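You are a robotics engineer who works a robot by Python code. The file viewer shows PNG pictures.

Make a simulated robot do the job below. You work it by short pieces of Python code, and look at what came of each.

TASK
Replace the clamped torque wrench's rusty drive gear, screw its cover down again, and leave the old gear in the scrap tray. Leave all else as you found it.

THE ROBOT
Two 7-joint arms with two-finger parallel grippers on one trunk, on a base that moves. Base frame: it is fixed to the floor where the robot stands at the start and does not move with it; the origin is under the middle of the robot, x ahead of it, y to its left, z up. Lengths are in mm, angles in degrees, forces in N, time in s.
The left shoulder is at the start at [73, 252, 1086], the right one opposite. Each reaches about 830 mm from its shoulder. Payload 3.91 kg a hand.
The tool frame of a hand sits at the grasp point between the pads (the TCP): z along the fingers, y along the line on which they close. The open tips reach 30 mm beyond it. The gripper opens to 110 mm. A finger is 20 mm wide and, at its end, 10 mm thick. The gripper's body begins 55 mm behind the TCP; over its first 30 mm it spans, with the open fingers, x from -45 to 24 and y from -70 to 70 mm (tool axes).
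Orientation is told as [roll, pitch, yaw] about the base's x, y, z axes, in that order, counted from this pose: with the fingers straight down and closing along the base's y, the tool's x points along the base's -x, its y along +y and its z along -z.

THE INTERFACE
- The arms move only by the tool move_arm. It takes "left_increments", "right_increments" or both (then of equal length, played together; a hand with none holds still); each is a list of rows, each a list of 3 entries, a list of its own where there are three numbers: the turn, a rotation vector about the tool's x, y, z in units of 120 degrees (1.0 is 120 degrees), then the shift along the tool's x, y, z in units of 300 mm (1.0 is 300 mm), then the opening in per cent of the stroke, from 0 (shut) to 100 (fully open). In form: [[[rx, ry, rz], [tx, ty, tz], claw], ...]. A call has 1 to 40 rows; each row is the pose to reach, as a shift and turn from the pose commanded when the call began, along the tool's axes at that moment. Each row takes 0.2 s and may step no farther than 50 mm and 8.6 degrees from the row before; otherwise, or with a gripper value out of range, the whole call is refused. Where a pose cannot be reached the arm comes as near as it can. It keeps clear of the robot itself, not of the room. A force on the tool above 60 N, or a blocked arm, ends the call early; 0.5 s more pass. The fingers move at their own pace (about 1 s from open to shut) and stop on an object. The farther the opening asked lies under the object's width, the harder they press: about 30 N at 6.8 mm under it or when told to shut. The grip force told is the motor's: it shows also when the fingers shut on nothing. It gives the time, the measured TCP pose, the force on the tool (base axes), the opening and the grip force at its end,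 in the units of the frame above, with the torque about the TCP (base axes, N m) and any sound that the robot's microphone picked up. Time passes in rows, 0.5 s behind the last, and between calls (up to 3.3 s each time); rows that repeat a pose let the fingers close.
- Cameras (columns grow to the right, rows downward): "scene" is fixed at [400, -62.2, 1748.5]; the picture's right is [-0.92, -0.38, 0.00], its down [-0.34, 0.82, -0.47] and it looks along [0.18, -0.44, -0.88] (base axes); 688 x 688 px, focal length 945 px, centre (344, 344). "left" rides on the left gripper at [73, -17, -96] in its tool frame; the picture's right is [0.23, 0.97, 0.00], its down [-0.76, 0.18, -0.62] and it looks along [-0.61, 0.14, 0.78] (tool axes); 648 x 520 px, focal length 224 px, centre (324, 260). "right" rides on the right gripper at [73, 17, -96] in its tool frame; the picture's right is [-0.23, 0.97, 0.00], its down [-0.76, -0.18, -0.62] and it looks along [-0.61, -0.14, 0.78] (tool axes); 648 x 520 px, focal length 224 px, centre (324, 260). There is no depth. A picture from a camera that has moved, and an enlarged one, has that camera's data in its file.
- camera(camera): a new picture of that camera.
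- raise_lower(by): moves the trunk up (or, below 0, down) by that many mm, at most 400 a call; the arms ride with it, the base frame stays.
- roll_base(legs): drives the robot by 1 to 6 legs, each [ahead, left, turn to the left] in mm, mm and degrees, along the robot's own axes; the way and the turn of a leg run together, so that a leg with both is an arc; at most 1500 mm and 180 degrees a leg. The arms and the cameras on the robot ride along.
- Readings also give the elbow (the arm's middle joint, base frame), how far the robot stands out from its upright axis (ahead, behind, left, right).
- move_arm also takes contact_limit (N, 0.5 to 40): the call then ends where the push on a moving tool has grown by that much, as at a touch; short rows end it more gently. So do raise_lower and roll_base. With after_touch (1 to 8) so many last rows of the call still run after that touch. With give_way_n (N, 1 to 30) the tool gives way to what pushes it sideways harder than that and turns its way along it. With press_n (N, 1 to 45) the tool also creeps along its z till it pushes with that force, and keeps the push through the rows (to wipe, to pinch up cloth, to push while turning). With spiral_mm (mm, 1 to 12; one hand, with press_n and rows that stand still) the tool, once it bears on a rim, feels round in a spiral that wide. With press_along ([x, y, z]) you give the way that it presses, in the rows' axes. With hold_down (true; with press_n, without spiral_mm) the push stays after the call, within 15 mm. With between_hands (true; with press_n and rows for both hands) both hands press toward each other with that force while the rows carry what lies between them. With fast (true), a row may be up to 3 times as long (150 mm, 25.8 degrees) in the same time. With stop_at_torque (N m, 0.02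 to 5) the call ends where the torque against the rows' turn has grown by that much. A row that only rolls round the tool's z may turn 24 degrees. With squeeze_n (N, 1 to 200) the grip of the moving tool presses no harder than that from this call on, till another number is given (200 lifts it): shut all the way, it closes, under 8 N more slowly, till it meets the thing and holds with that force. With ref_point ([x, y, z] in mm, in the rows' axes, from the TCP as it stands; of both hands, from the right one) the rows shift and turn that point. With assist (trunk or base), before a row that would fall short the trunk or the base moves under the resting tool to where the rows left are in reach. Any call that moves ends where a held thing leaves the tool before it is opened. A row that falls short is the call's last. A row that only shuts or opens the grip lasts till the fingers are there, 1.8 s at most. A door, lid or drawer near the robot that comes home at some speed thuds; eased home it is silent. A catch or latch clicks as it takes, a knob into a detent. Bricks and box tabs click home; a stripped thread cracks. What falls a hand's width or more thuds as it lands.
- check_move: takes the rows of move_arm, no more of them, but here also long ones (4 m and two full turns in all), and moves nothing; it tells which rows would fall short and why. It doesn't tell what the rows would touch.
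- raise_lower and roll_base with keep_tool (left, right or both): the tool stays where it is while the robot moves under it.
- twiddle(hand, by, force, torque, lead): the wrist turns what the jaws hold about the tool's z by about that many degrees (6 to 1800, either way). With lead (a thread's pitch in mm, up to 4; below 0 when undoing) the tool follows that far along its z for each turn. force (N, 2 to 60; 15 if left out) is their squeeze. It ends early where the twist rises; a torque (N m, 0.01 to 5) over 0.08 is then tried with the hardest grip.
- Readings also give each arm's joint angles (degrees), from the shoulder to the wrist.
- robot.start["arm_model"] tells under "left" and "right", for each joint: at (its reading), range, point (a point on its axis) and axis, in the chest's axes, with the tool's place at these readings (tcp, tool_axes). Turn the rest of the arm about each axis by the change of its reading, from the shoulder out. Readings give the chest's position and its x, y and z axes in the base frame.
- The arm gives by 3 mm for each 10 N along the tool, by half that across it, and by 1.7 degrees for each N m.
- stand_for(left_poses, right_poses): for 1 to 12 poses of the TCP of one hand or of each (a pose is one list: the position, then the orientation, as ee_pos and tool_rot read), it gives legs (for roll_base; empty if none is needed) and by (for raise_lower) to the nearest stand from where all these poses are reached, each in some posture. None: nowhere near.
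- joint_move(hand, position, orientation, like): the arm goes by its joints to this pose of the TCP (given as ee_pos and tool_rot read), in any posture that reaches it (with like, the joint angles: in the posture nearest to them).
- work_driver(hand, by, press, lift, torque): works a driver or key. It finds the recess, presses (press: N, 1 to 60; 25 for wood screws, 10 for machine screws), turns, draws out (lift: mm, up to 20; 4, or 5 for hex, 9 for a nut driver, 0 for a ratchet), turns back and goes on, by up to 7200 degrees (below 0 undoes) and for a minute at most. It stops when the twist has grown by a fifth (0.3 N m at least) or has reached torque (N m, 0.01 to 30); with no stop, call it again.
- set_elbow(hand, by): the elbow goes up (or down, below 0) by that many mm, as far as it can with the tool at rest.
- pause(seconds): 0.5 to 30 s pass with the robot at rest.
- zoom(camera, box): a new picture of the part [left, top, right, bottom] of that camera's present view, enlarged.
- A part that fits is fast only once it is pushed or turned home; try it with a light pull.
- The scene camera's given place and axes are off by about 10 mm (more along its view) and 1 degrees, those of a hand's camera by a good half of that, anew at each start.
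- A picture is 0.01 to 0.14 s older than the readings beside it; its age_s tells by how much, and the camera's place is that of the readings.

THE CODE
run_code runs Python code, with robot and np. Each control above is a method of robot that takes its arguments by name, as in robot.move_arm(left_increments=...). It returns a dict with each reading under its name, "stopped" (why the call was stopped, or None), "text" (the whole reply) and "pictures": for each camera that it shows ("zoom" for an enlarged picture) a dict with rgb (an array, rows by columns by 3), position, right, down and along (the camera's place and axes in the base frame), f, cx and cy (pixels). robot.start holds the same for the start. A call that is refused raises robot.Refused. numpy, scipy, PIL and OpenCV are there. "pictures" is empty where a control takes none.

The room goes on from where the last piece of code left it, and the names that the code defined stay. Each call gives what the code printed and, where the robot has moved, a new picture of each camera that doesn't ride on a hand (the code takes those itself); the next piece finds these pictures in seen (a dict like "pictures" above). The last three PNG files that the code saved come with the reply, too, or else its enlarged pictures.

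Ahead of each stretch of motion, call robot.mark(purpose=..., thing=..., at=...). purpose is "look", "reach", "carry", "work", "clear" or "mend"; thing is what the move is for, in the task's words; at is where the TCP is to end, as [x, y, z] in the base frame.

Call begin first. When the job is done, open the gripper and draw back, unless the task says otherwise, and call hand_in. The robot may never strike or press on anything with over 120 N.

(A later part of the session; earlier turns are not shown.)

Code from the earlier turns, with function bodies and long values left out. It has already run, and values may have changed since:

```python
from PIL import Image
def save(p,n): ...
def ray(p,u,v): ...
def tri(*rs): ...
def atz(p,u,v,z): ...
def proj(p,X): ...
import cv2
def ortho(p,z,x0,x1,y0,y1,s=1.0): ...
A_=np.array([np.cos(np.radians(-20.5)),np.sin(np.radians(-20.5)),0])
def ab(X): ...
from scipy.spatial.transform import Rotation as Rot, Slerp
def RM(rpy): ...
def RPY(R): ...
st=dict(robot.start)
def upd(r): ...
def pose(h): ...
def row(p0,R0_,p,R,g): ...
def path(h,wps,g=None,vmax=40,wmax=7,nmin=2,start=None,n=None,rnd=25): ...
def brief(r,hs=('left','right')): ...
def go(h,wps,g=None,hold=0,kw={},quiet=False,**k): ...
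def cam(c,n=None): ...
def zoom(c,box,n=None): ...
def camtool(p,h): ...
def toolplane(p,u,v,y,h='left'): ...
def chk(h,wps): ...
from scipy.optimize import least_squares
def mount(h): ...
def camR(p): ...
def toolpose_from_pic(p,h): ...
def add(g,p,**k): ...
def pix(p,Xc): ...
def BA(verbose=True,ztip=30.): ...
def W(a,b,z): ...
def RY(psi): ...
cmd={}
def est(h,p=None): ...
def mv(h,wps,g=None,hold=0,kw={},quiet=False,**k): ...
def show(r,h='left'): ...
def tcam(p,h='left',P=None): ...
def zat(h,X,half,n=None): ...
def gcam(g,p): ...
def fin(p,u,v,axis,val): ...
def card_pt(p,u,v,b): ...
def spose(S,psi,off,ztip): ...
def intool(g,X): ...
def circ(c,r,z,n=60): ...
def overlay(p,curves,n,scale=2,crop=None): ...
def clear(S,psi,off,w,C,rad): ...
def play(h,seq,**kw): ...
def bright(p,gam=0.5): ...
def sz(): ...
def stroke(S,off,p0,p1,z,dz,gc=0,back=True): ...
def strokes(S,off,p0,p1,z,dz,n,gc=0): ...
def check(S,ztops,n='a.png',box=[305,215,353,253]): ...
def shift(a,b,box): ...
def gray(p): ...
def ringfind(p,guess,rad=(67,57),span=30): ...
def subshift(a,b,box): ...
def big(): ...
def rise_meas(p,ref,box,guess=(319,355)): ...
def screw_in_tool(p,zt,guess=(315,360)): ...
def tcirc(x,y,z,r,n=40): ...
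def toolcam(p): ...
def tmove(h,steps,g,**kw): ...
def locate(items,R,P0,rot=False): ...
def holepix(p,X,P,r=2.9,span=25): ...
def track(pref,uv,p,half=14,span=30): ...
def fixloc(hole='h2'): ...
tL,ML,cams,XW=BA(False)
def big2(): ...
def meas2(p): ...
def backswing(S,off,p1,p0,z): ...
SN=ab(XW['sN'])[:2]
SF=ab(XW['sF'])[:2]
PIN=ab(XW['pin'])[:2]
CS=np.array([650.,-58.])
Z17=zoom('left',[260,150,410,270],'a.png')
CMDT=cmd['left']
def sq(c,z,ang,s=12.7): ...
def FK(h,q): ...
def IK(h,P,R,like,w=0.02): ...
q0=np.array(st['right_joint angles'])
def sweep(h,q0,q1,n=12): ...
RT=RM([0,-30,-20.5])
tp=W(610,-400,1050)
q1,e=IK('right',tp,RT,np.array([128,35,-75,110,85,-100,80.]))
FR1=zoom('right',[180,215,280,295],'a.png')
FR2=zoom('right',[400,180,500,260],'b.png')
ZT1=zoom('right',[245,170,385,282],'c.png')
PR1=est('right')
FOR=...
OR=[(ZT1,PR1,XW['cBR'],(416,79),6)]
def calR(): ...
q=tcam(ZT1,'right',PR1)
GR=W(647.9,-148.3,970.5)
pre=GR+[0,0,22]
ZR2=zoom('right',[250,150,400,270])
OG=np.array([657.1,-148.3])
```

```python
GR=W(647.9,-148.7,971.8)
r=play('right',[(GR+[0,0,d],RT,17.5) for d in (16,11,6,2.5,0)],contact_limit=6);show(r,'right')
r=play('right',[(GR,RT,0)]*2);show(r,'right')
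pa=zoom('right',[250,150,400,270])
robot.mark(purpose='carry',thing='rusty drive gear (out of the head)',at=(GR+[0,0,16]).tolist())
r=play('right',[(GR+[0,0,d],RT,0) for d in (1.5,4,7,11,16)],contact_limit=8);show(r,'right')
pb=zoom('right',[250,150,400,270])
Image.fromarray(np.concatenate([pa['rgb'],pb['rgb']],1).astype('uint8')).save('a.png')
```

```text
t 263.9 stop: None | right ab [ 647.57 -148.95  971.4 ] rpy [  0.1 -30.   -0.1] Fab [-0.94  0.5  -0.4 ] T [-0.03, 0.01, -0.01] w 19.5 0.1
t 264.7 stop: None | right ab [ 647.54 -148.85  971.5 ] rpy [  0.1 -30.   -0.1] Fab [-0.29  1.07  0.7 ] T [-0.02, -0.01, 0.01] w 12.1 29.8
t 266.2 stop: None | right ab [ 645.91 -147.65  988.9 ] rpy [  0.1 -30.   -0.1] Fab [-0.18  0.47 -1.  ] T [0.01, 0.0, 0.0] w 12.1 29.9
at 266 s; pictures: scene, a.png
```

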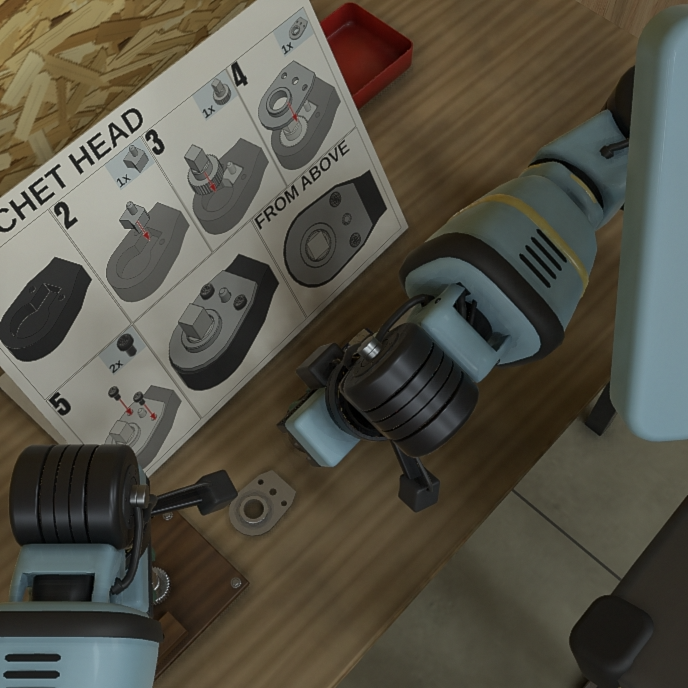

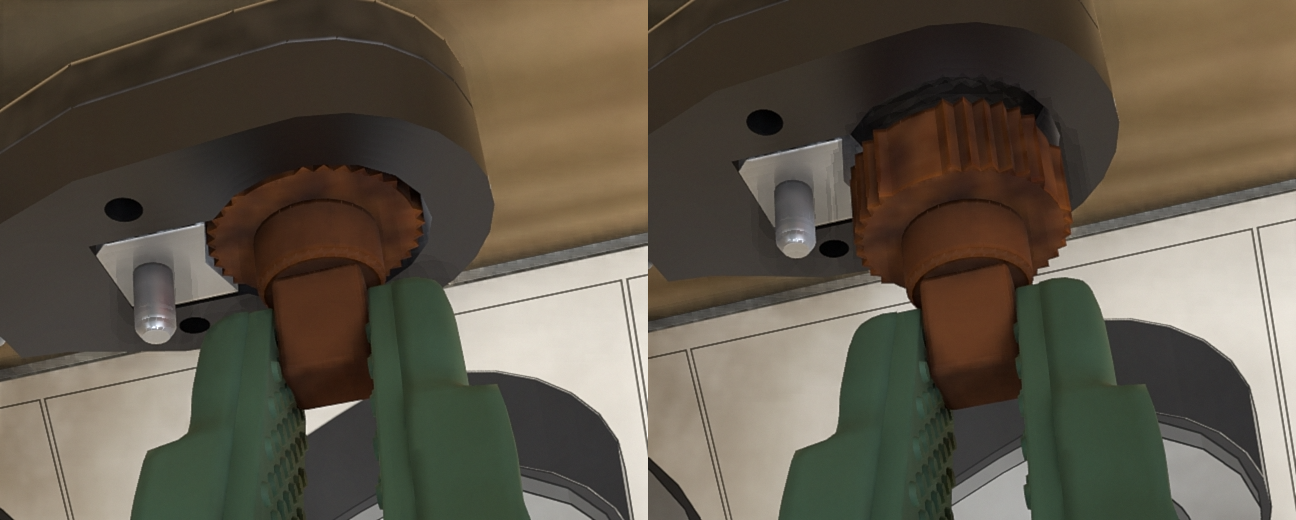

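```python
TT=W(946,-527,935.4)
robot.mark(purpose='carry',thing='rusty drive gear to the scrap tray',at=TT.tolist())
wp=[(GR+[0,0,42],RT),(W(646,-170,1036),RT),(W(645,-330,1042),RT),(W(670,-470,1036),RT),(W(750,-527,1025),RT),(W(900,-527,1003),RT),(W(940,-527,985),RT),(W(946,-527,968),RT),(TT+[0,0,14],RT)]
rr=path('right',wp,g=0,vmax=32,start=cmd['right'])
Pl,Rl=cmd['left'];tl=(Pl+Rl@np.array([-.3,.4,20.2]),Rl)
ll=path('left',[tl],g=22,n=8,start=cmd['left']);ll=[row(Pl,Rl,Pl,Rl,22)]*(len(rr)-8)+ll
print(len(rr),robot.check_move(right_increments=rr,left_increments=ll)['text'])
r=upd(robot.move_arm(right_increments=rr,left_increments=ll));cmd['right']=wp[-1];cmd['left']=tl;show(r,'right');show(r,'left')
RB=cam('right','a.png');Z20=zoom('left',[260,150,410,270],'b.png')
```

```text
24 every row is in reach
t 271.5 stop: None | right ab [ 946.29 -527.3   949.2 ] rpy [  0.1 -30.   -0.1] Fab [-0.46  0.36 -0.3 ] T [-0.01, 0.0, 0.0] w 12.0 29.9
t 271.5 stop: None | left ab [665.89  56.48 937.  ] rpy [-0.1  0.2 49.1] Fab [ 0.48 -1.   -0.7 ] T [0.03, 0.02, 0.03] w 24.5 0.2
at 271 s; pictures: scene, a.png, b.png
```

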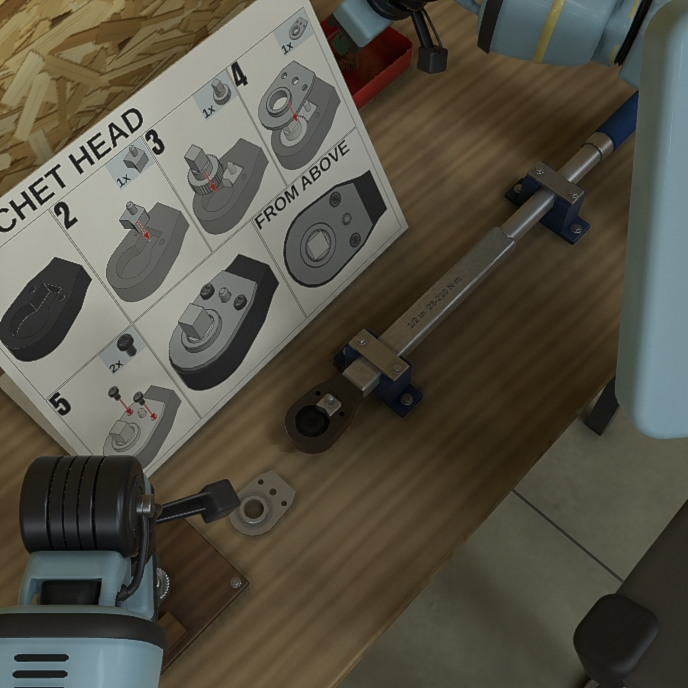

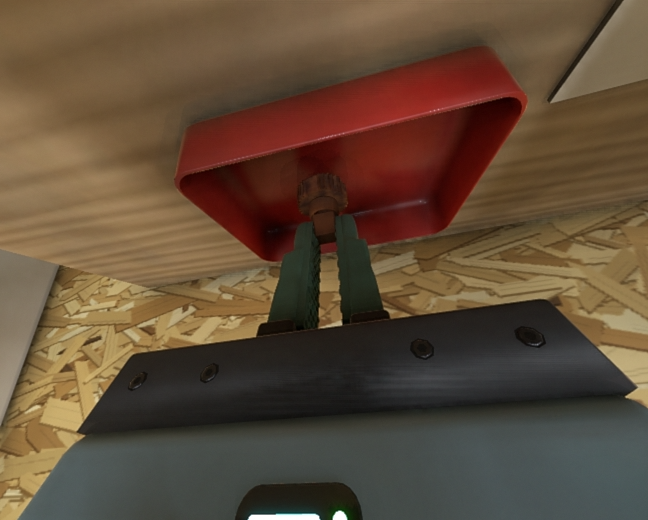

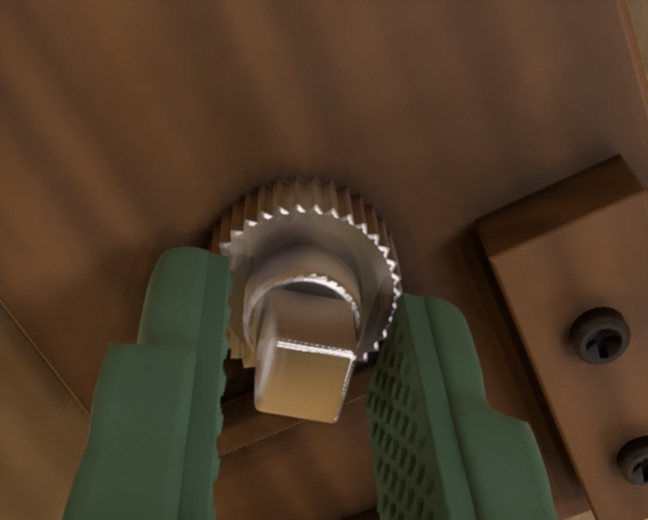

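```python
r=play('right',[(TT+[0,0,d],RT,0) for d in (10,6,3.5,2,.5,-1,-2.5,-4,-5.5)],contact_limit=5);show(r,'right')
P=cmd['right'][0];cmd['right']=(W(946,-527,P[2]),RT);P=cmd['right'][0]
robot.mark(purpose='clear',thing='rusty drive gear in the scrap tray',at=W(620,-560,1060).tolist())
r=play('right',[(P,RT,30)]);show(r,'right')
r=mv('right',[(P+[0,0,18]-4*A_,RT),(W(900,-530,995),RT),(W(780,-545,1040),RT),(W(620,-560,1060),RT)],g=30,vmax=38)
cam('right','a.png')
Zempty=zoom('scene',[275,365,375,465],'b.png');zoom('scene',[300,0,420,120],'c.png')
```

```text
t 273.4 stop: stopped in row 7 (right hand): the force on the tool changed by as much as was asked; the commanded pose now lies on the row's line, as far along as the tool got | right ab [ 946.4  -525.87  938.6 ] rpy [  0.  -30.4  -0. ] Fab [-0.47 -0.18  0.8 ] T [-0.02, 0.0, 0.0] w 12.0 30.1
  > stopped in row 7 (right hand): the force on the tool changed by as much as was asked; the commanded pose now lies on the row's line, as far along as the tool got
t 273.9 stop: None | right ab [ 945.62 -527.22  937.8 ] rpy [  0.  -30.4  -0. ] Fab [-0.2   0.25 -0.6 ] T [0.0, -0.03, 0.04] w 32.7 0.1
t 276.7 stop: None | right ab [ 619.51 -559.04 1060.  ] rpy [ -0.2 -30.   -0. ] Fab [ 0.11 -0.28  0.3 ] T [0.01, 0.02, 0.0] w 32.7 0.1
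at 277 s; pictures: scene, a.png, b.png, c.png
```

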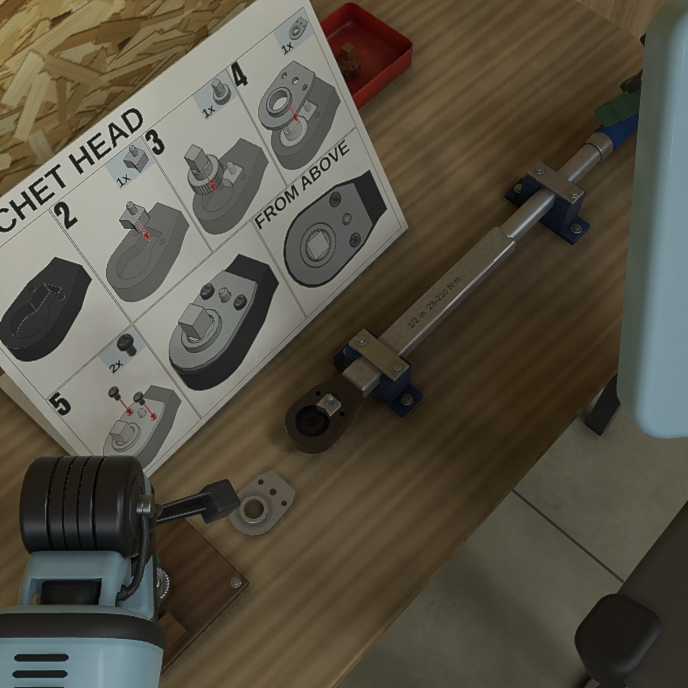

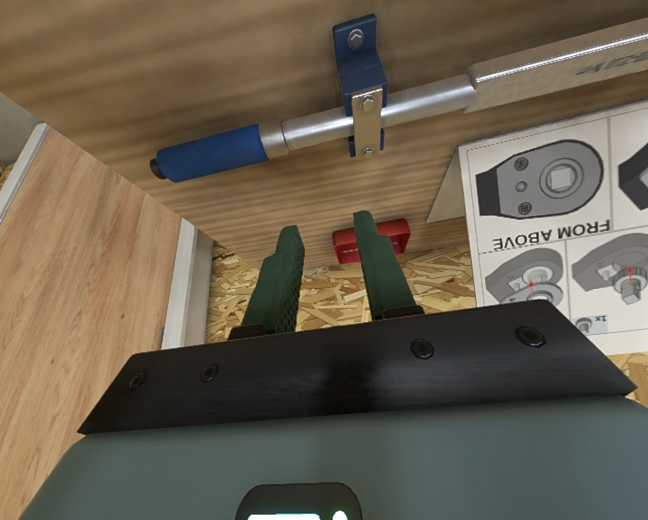

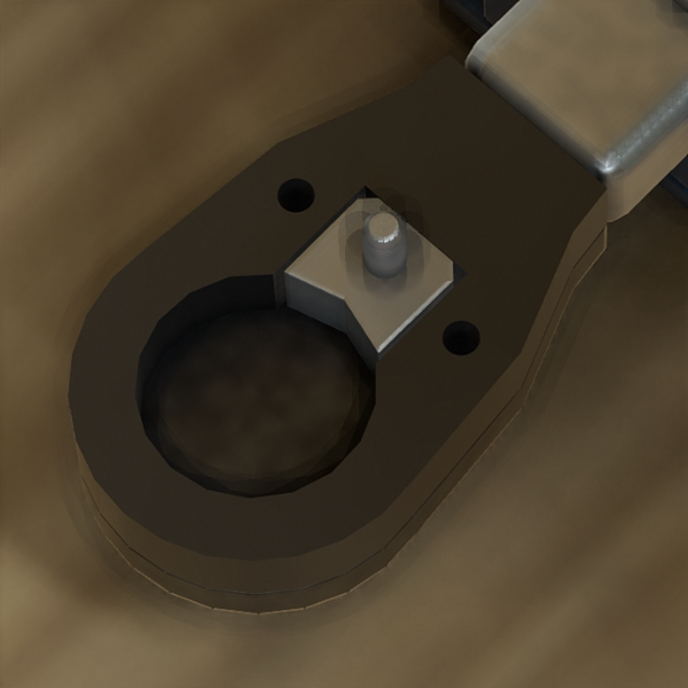

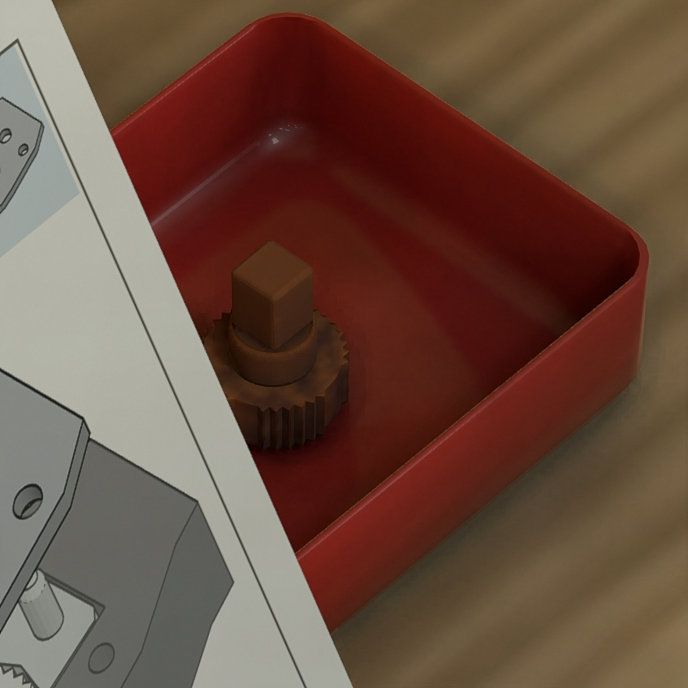

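```python
robot.mark(purpose='reach',thing='new drive gear (grip)',at=cmd['left'][0].tolist())
r=tmove('left',[(0,0,0),(0,0,0)],0);show(r)
Z21=zoom('left',[260,150,410,270])
overlay(toolcam(Z21),[tcirc(0,0,50.9,16,72),tcirc(0,0,38.9,16,72),tcirc(0,0,31.5,9)],'b.png')
c=ab(cmd['left'][0]);print(c)
PK=np.array([657.1,-148.3])
robot.mark(purpose='carry',thing='new drive gear into the head',at=W(*PK,969.5).tolist())
wp=[(W(c[0],c[1],958),RY(49)),(W(c[0]-1,c[1]-25,992),RY(54)),(W(659,-90,1006),RY(82)),(W(PK[0],PK[1]+6,1001),RY(90)),(W(*PK,993),RY(90)),(W(*PK,985),RY(90))]
r=mv('left',wp,g=0,vmax=22)
Z22=zoom('left',[260,130,410,250])
q=tcam(Z22,P=cmd['left'])
overlay(q,[circ(PK,16.5,930.6),circ(PK,16,934.1),circ(PIN,2,939.5,20),circ(SN,2.5,930.6,24)+circ(SF,2.5,930.6,24)],'a.png')
```

```text
t 277.5 stop: None | left ab [665.83  56.35 937.3 ] rpy [-0.1  0.2 49.1] Fab [-0.27  0.43  0.2 ] T [-0.03, 0.01, 0.01] w 17.1 30.0
[665.75  54.73 937.8 ]
t 280.9 stop: None | left ab [ 656.96 -146.93  983.6 ] rpy [ 0.1  0.2 90.4] Fab [ 0.35 -0.94 -0.9 ] T [0.0, -0.01, 0.01] w 11.9 29.6
at 281 s; pictures: scene, b.png, a.png
```

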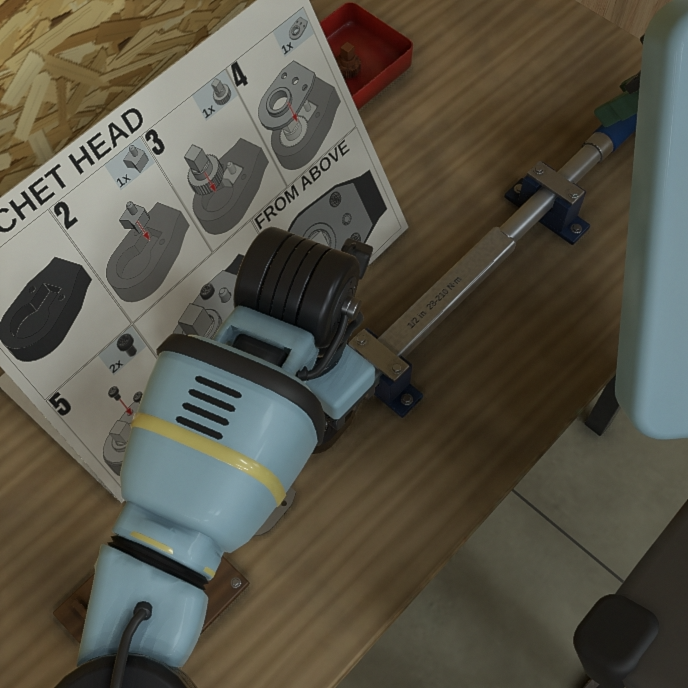

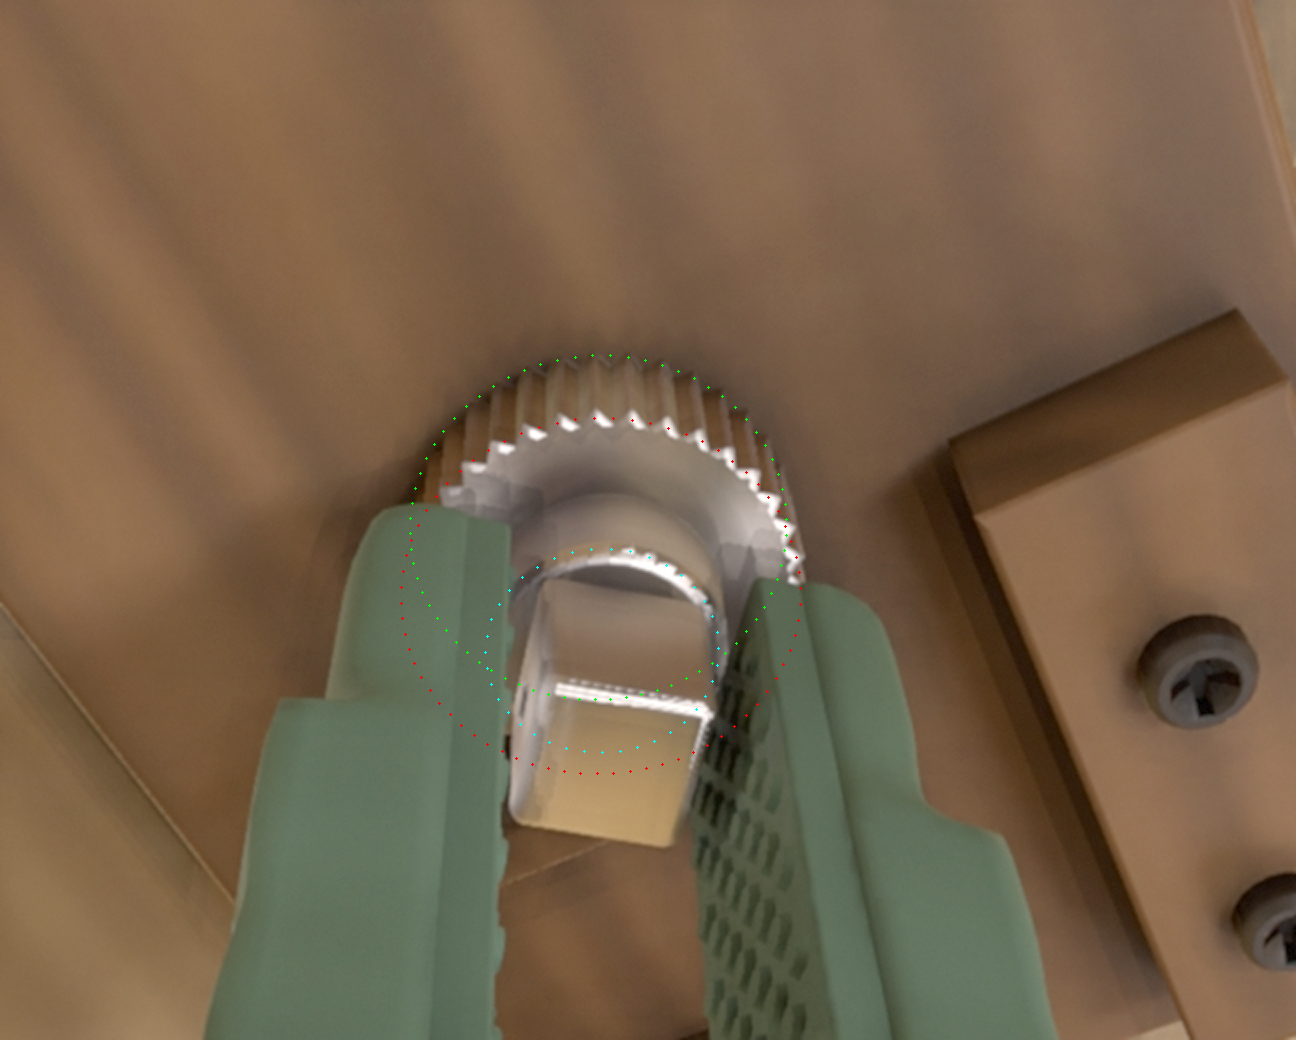

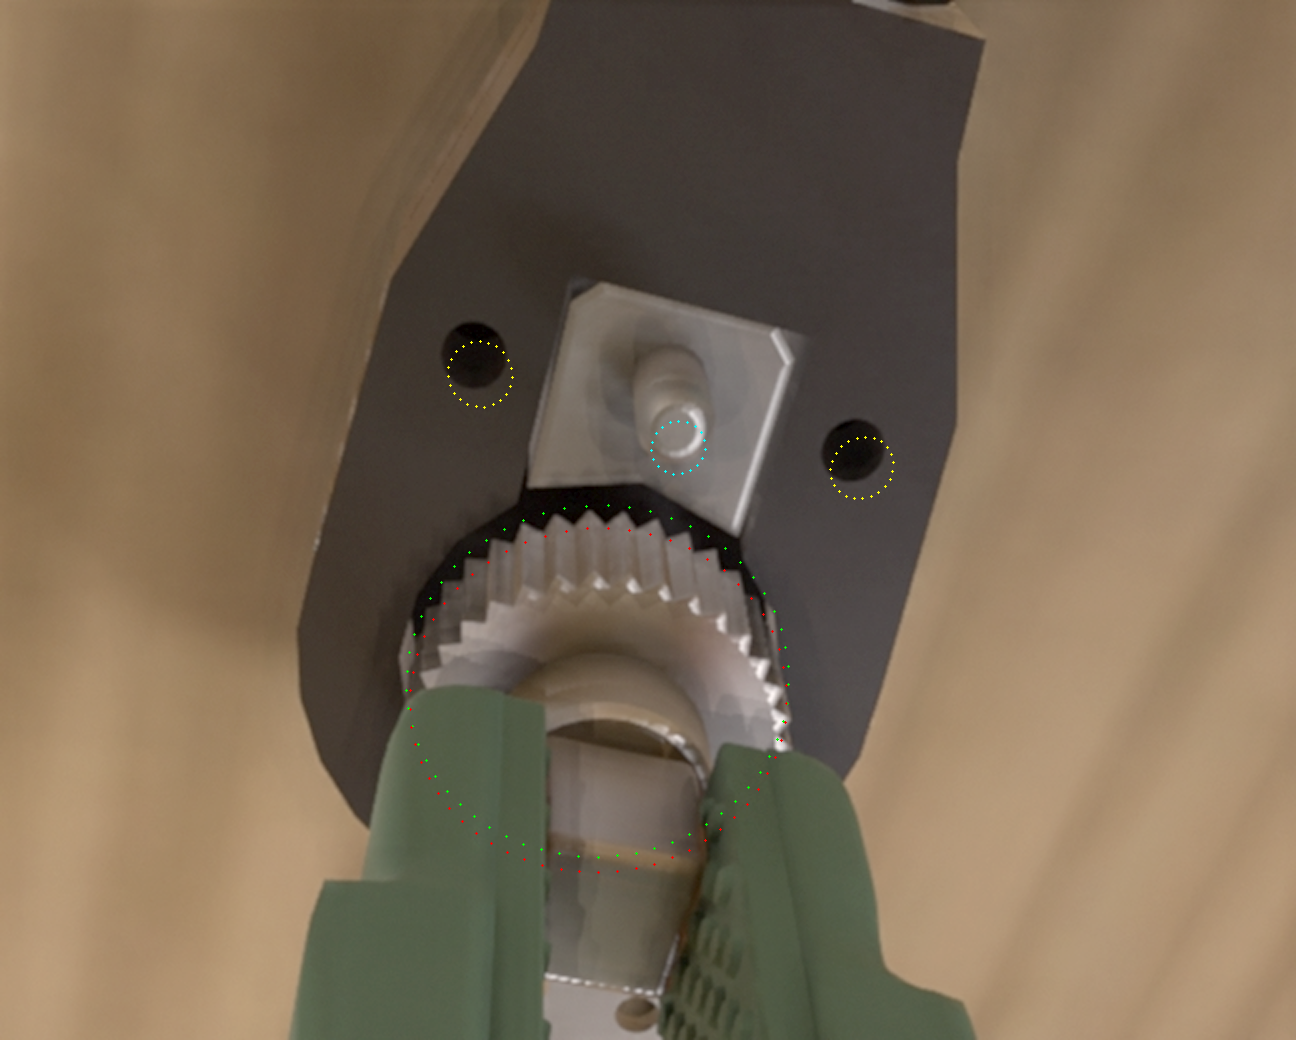

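```python
Z23=zoom('left',[295,180,365,236]);Image.fromarray(cv2.resize(bright(Z23,.7),None,fx=2,fy=2,interpolation=cv2.INTER_CUBIC)).save('a.png')
Z24=zoom('left',[295,205,365,261]);Image.fromarray(cv2.resize(bright(Z24,.7),None,fx=2,fy=2,interpolation=cv2.INTER_CUBIC)).save('b.png')
Image.fromarray(cv2.resize(bright(Zempty,.5),None,fx=1.5,fy=1.5,interpolation=cv2.INTER_CUBIC)).save('c.png')
```

```text
at 281 s; pictures: a.png, b.png, c.png
```

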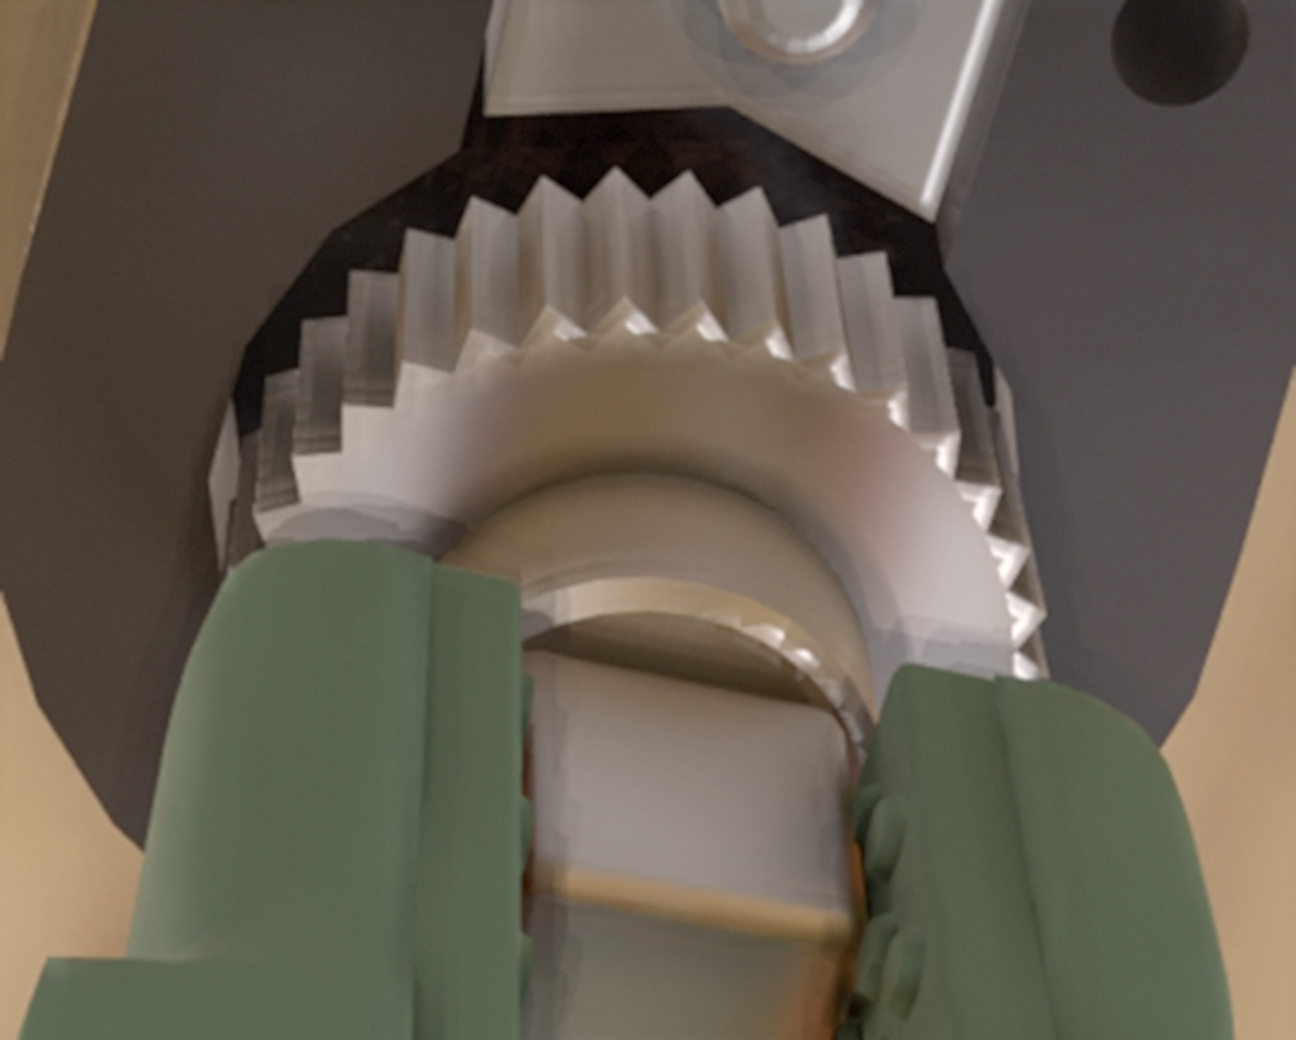

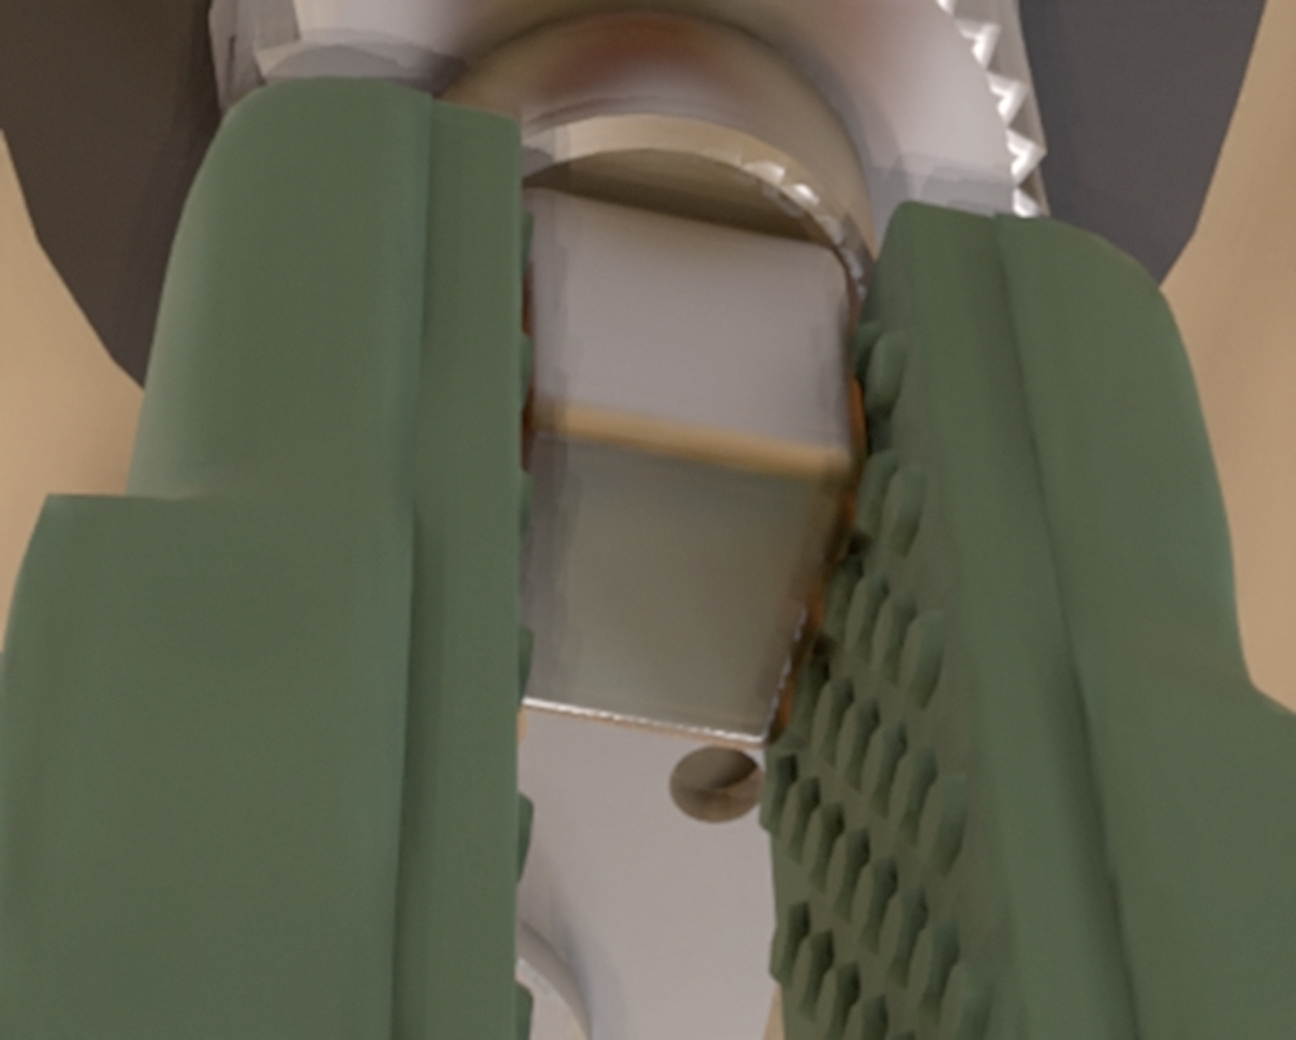

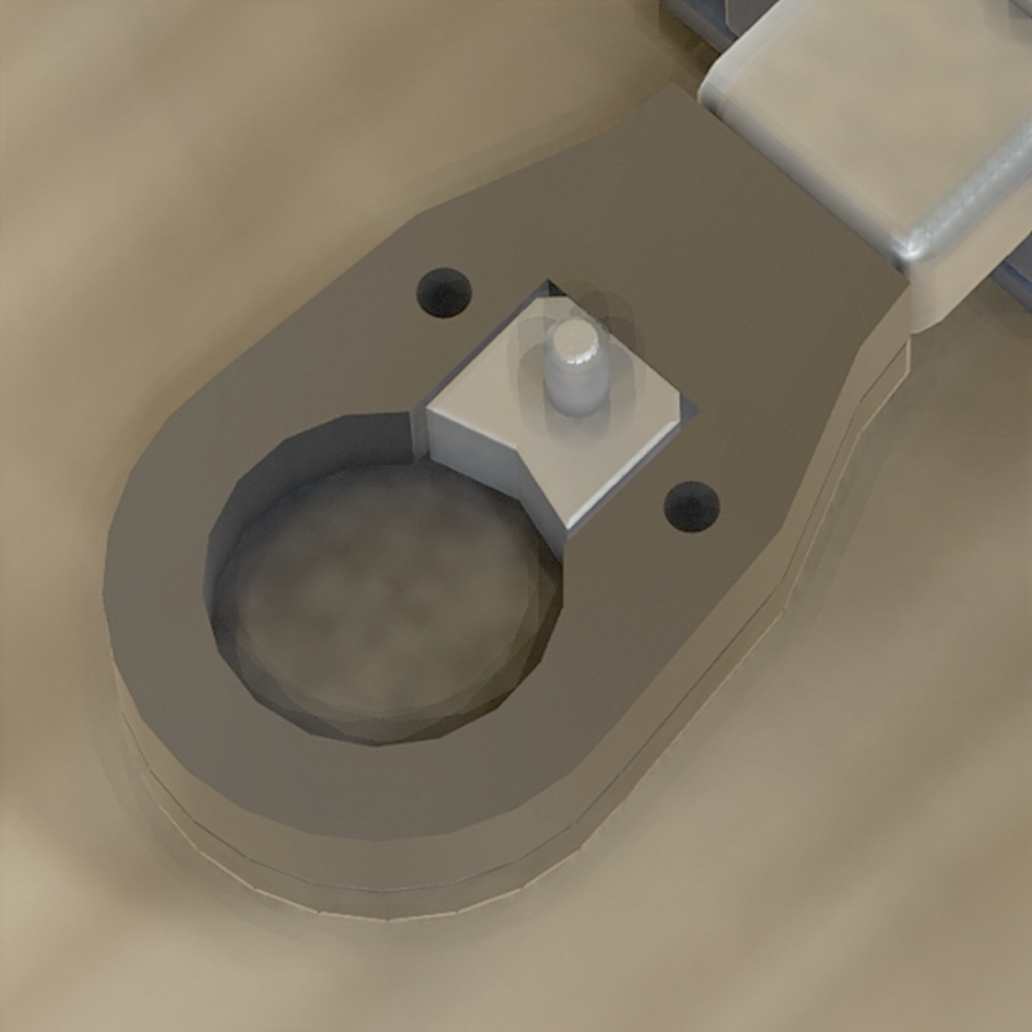

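```python
qe=gcam('S',Zempty)
pv=np.array([ab(atz(qe,u/1.5,v/1.5,930.6))[:2] for u,v in [(410,412),(345,416),(284,439),(236,481),(209,536),(204,598),(563,602),(541,662),(498,708),(440,738),(375,745),(310,731)]])
def cfit(p):
    s=np.linalg.lstsq(np.c_[2*p,np.ones(len(p))],(p**2).sum(1),rcond=None)[0];return s[:2],np.sqrt(s[2]+s[0]**2+s[1]**2)
pc,pr_=cfit(pv);print('pocket',pc,pr_)
hF=ab(atz(qe,444/1.5,292/1.5,930.6));hN=ab(atz(qe,692/1.5,507/1.5,930.6));print(hF,hN,ab(atz(qe,575/1.5,338/1.5,939.5)))
cN=ab(atz(qe,908/1.5,283/1.5,930.6));cK=ab(atz(qe,416/1.5,214/1.5,930.6));cK2=ab(atz(qe,783/1.5,527/1.5,930.6))
it=[(Z22,W(*hF),(474.5/2,355/2)),(Z22,W(*hN),(853.5/2,450.5/2)),(Z22,W(*cN),(985/2,40/2)),(Z22,W(*cK),(392/2,273/2)),(Z22,W(*cK2),(956/2,424/2))]
for u,v,k in [(462,150,0),(328,235,1),(243,347,2),(210,484,3)]: it.append((Z23,W(*pv[k],930.6),(u/2,v/2)))
P,R,e=locate(it,cmd['left'][1],cmd['left'][0],True);print(ab(P),RPY(R),e);pk=R.T@(W(*pc,930.6)-P);print('pocket in tool',pk)
bot=[(266,376),(302,321),(350,270),(407,228),(472,197),(543,176),(616,167),(690,170),(761,186),(827,214),(886,251),(935,298),(974,352)]
top={0:(255,508),1:(294,455),2:(343,405),3:(403,362),4:(473,329),5:(549,307),6:(626,297),7:(701,300),12:(1002,490),13:(1030,548),14:(1046,612)}
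tc=toolcam(Z23)
for rad in(15.8,16,16.2):
  def f(x):
    Rg=Rot.from_rotvec([x[5],x[6],0],degrees=True).as_matrix();r=[]
    pt=lambda i,h: x[:3]+Rg@np.array([rad*np.cos(np.radians(x[3]+10*i)),rad*np.sin(np.radians(x[3]+10*i)),-h])
    for i,u in enumerate(bot): r+=list(proj(tc,pt(i,0))*2-u)
    for i,u in top.items(): r+=list(proj(tc,pt(i,x[4]))*2-u)
    return r
  s=least_squares(f,[0,0,51,-70,12,0,0]);print(rad,s.x,np.abs(s.fun).max())
```

```text
pocket [ 656.87 -147.95] 16.400897320694863
[ 672.12 -172.21  930.6 ] [ 640.87 -171.59  930.6 ] [ 657.22 -173.97  939.5 ]
[ 655.98 -146.89  985.93] [-0.01  0.07 69.63] [-0.7 -0.9  0.2  0.3 -0.6  0.5 -1.3  2.3  1.7 -0.9 -0.6  0.6  2.5 -1.1
 -0.1  0.4 -1.5 -0.6]
pocket in tool [ 0.99 -0.88 55.33]
15.8 [  1.12  -0.71  52.63 -74.46  10.89   1.44   2.09] 4.455716539047671
16 [  0.2   -0.46  54.55 -74.46  11.03   1.44   2.09] 4.4557149575043695
16.2 [ -0.72  -0.22  56.47 -74.46  11.16   1.44   2.09] 4.455712499935544
at 281 s; pictures: none, as the robot has not moved
```

```python
r=tmove('left',[(0,-.2,d) for d in (1,2,3,4,5.5,7.5,10,12,13.5,14.5,15.5,16.5)],0,contact_limit=5);show(r)
print(ab(cmd['left'][0]))
Z25=zoom('left',[260,130,410,250]);Image.fromarray(cv2.resize(bright(Z25,.7),None,fx=2,fy=2,interpolation=cv2.INTER_CUBIC)).save('a.png')
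```

```text
t 283.9 stop: stopped in row 12 (left hand): the force on the tool changed by as much as was asked; the commanded pose now lies on the row's line, as far along as the tool got | left ab [ 657.64 -147.32  971.9 ] rpy [ 0.1  0.2 90.4] Fab [ 0.81 -0.45  0.4 ] T [0.02, -0.03, -0.01] w 11.9 30.3
  > stopped in row 12 (left hand): the force on the tool changed by as much as was asked; the commanded pose now lies on the row's line, as far along as the tool got
[ 657.3  -148.3   971.87]
at 284 s; pictures: scene, a.png
```

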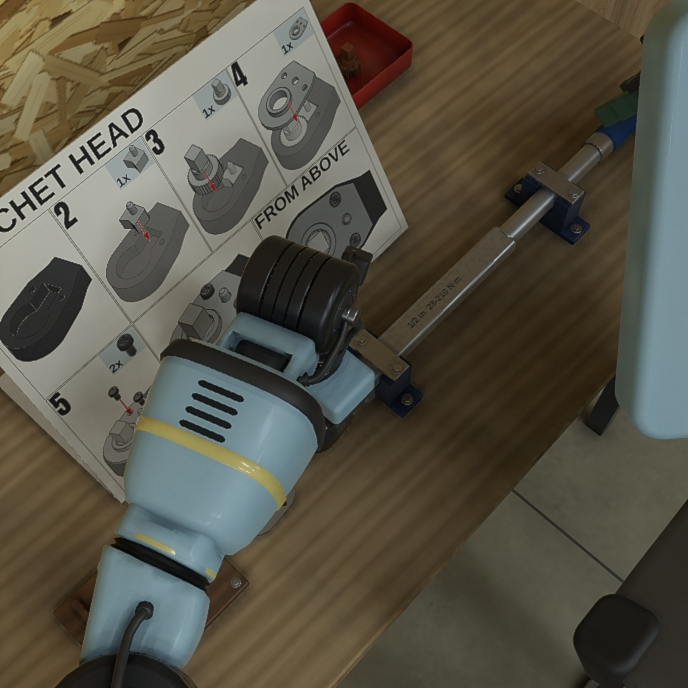

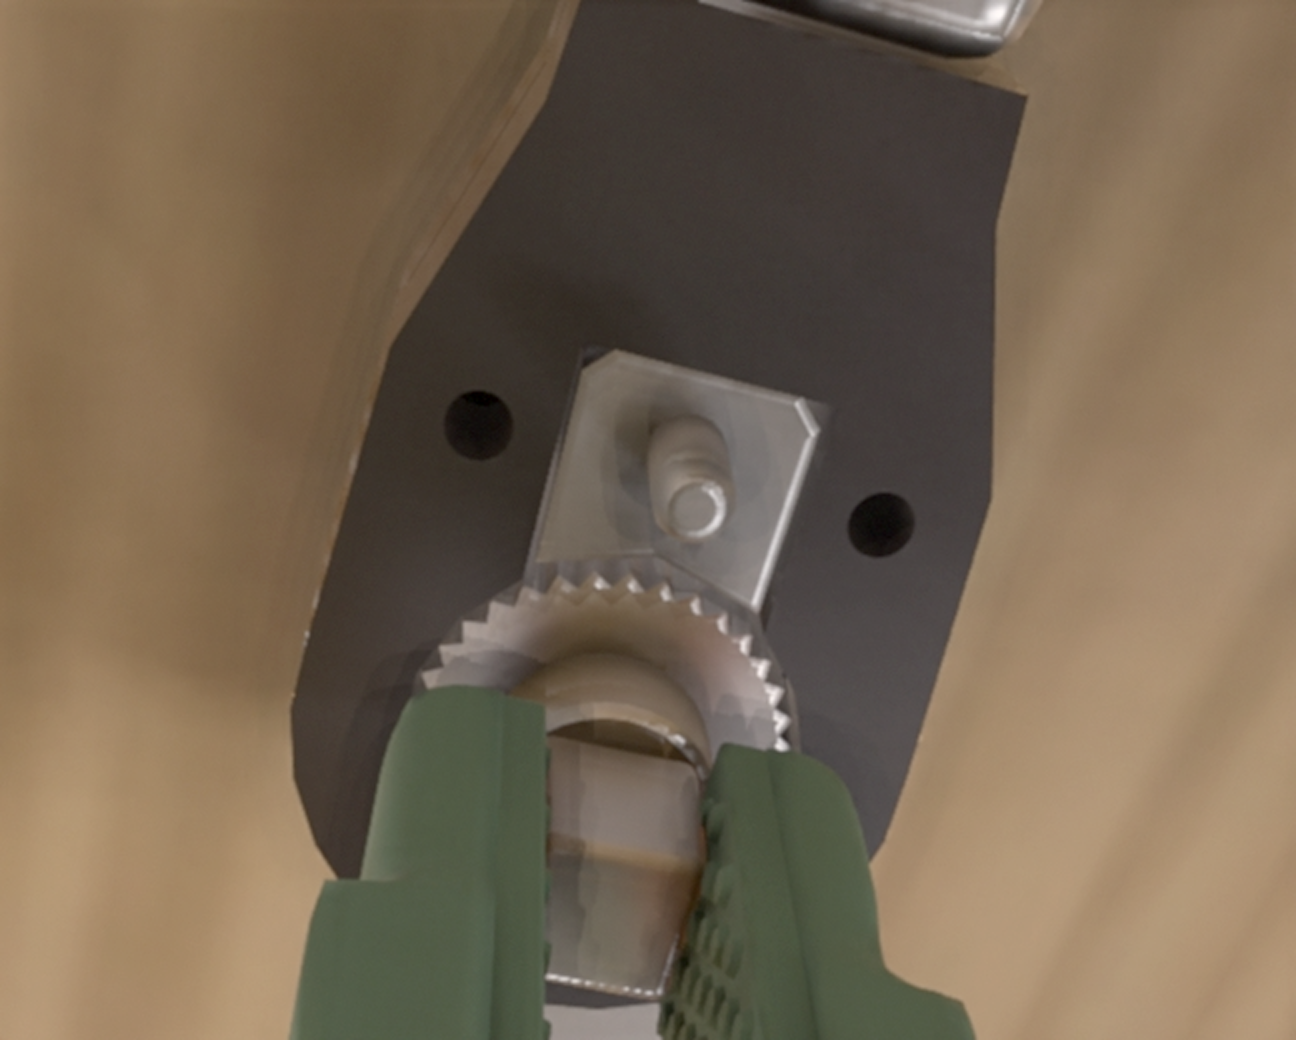

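```python
c=ab(cmd['left'][0])
robot.mark(purpose='clear',thing='new drive gear in the head',at=W(c[0],c[1],995).tolist())
r=tmove('left',[(0,0,0)],33)
Z26=zoom('left',[260,130,410,270],'b.png');P26=est('left',Z26)
robot.mark(purpose='reach',thing='cover',at=W(*CS,913).tolist())
wp=[(W(c[0],c[1],990),RY(90)),(W(c[0]-1,c[1]+14,1000),RY(90)),(W(CS[0]+1,CS[1]-18,995),RY(90)),(W(*CS,975),RY(90)),(W(*CS,923),RY(90))]
r=mv('left',wp,g=33,vmax=22)
Z27=zoom('left',[260,150,410,270])
Znew=zoom('scene',[275,365,375,465],'c.png')
# cover model relative to boss centre, from the grasp picture (tool frame, top face z=30.2)
cov={k:fin(Z17,*uv,2,30.3) for k,uv in dict(hF=(235,156),hP=(346.5,174.5),hN=(450.5,206.5)).items()};print(cov)
Pc,Rc=CMDT
overlay(tcam(Z27,P=cmd['left']),[circ(ab(Pc+Rc@v),2.85 if k!='hP' else 3.5,883.2,24) for k,v in cov.items()]+[circ(CS,13.3,887)],'a.png')
```

```text
t 286.8 stop: None | left ab [648.52 -57.53 922.  ] rpy [ 0.1  0.2 90.4] Fab [ 0.05  0.44 -0.4 ] T [-0.03, 0.05, 0.0] w 35.8 0.0
{'hF': array([ 24.58, -15.24,  30.3 ]), 'hP': array([25.46,  0.21, 30.3 ]), 'hN': array([24.25, 15.67, 30.3 ])}
at 287 s; pictures: scene, b.png, c.png, a.png
```

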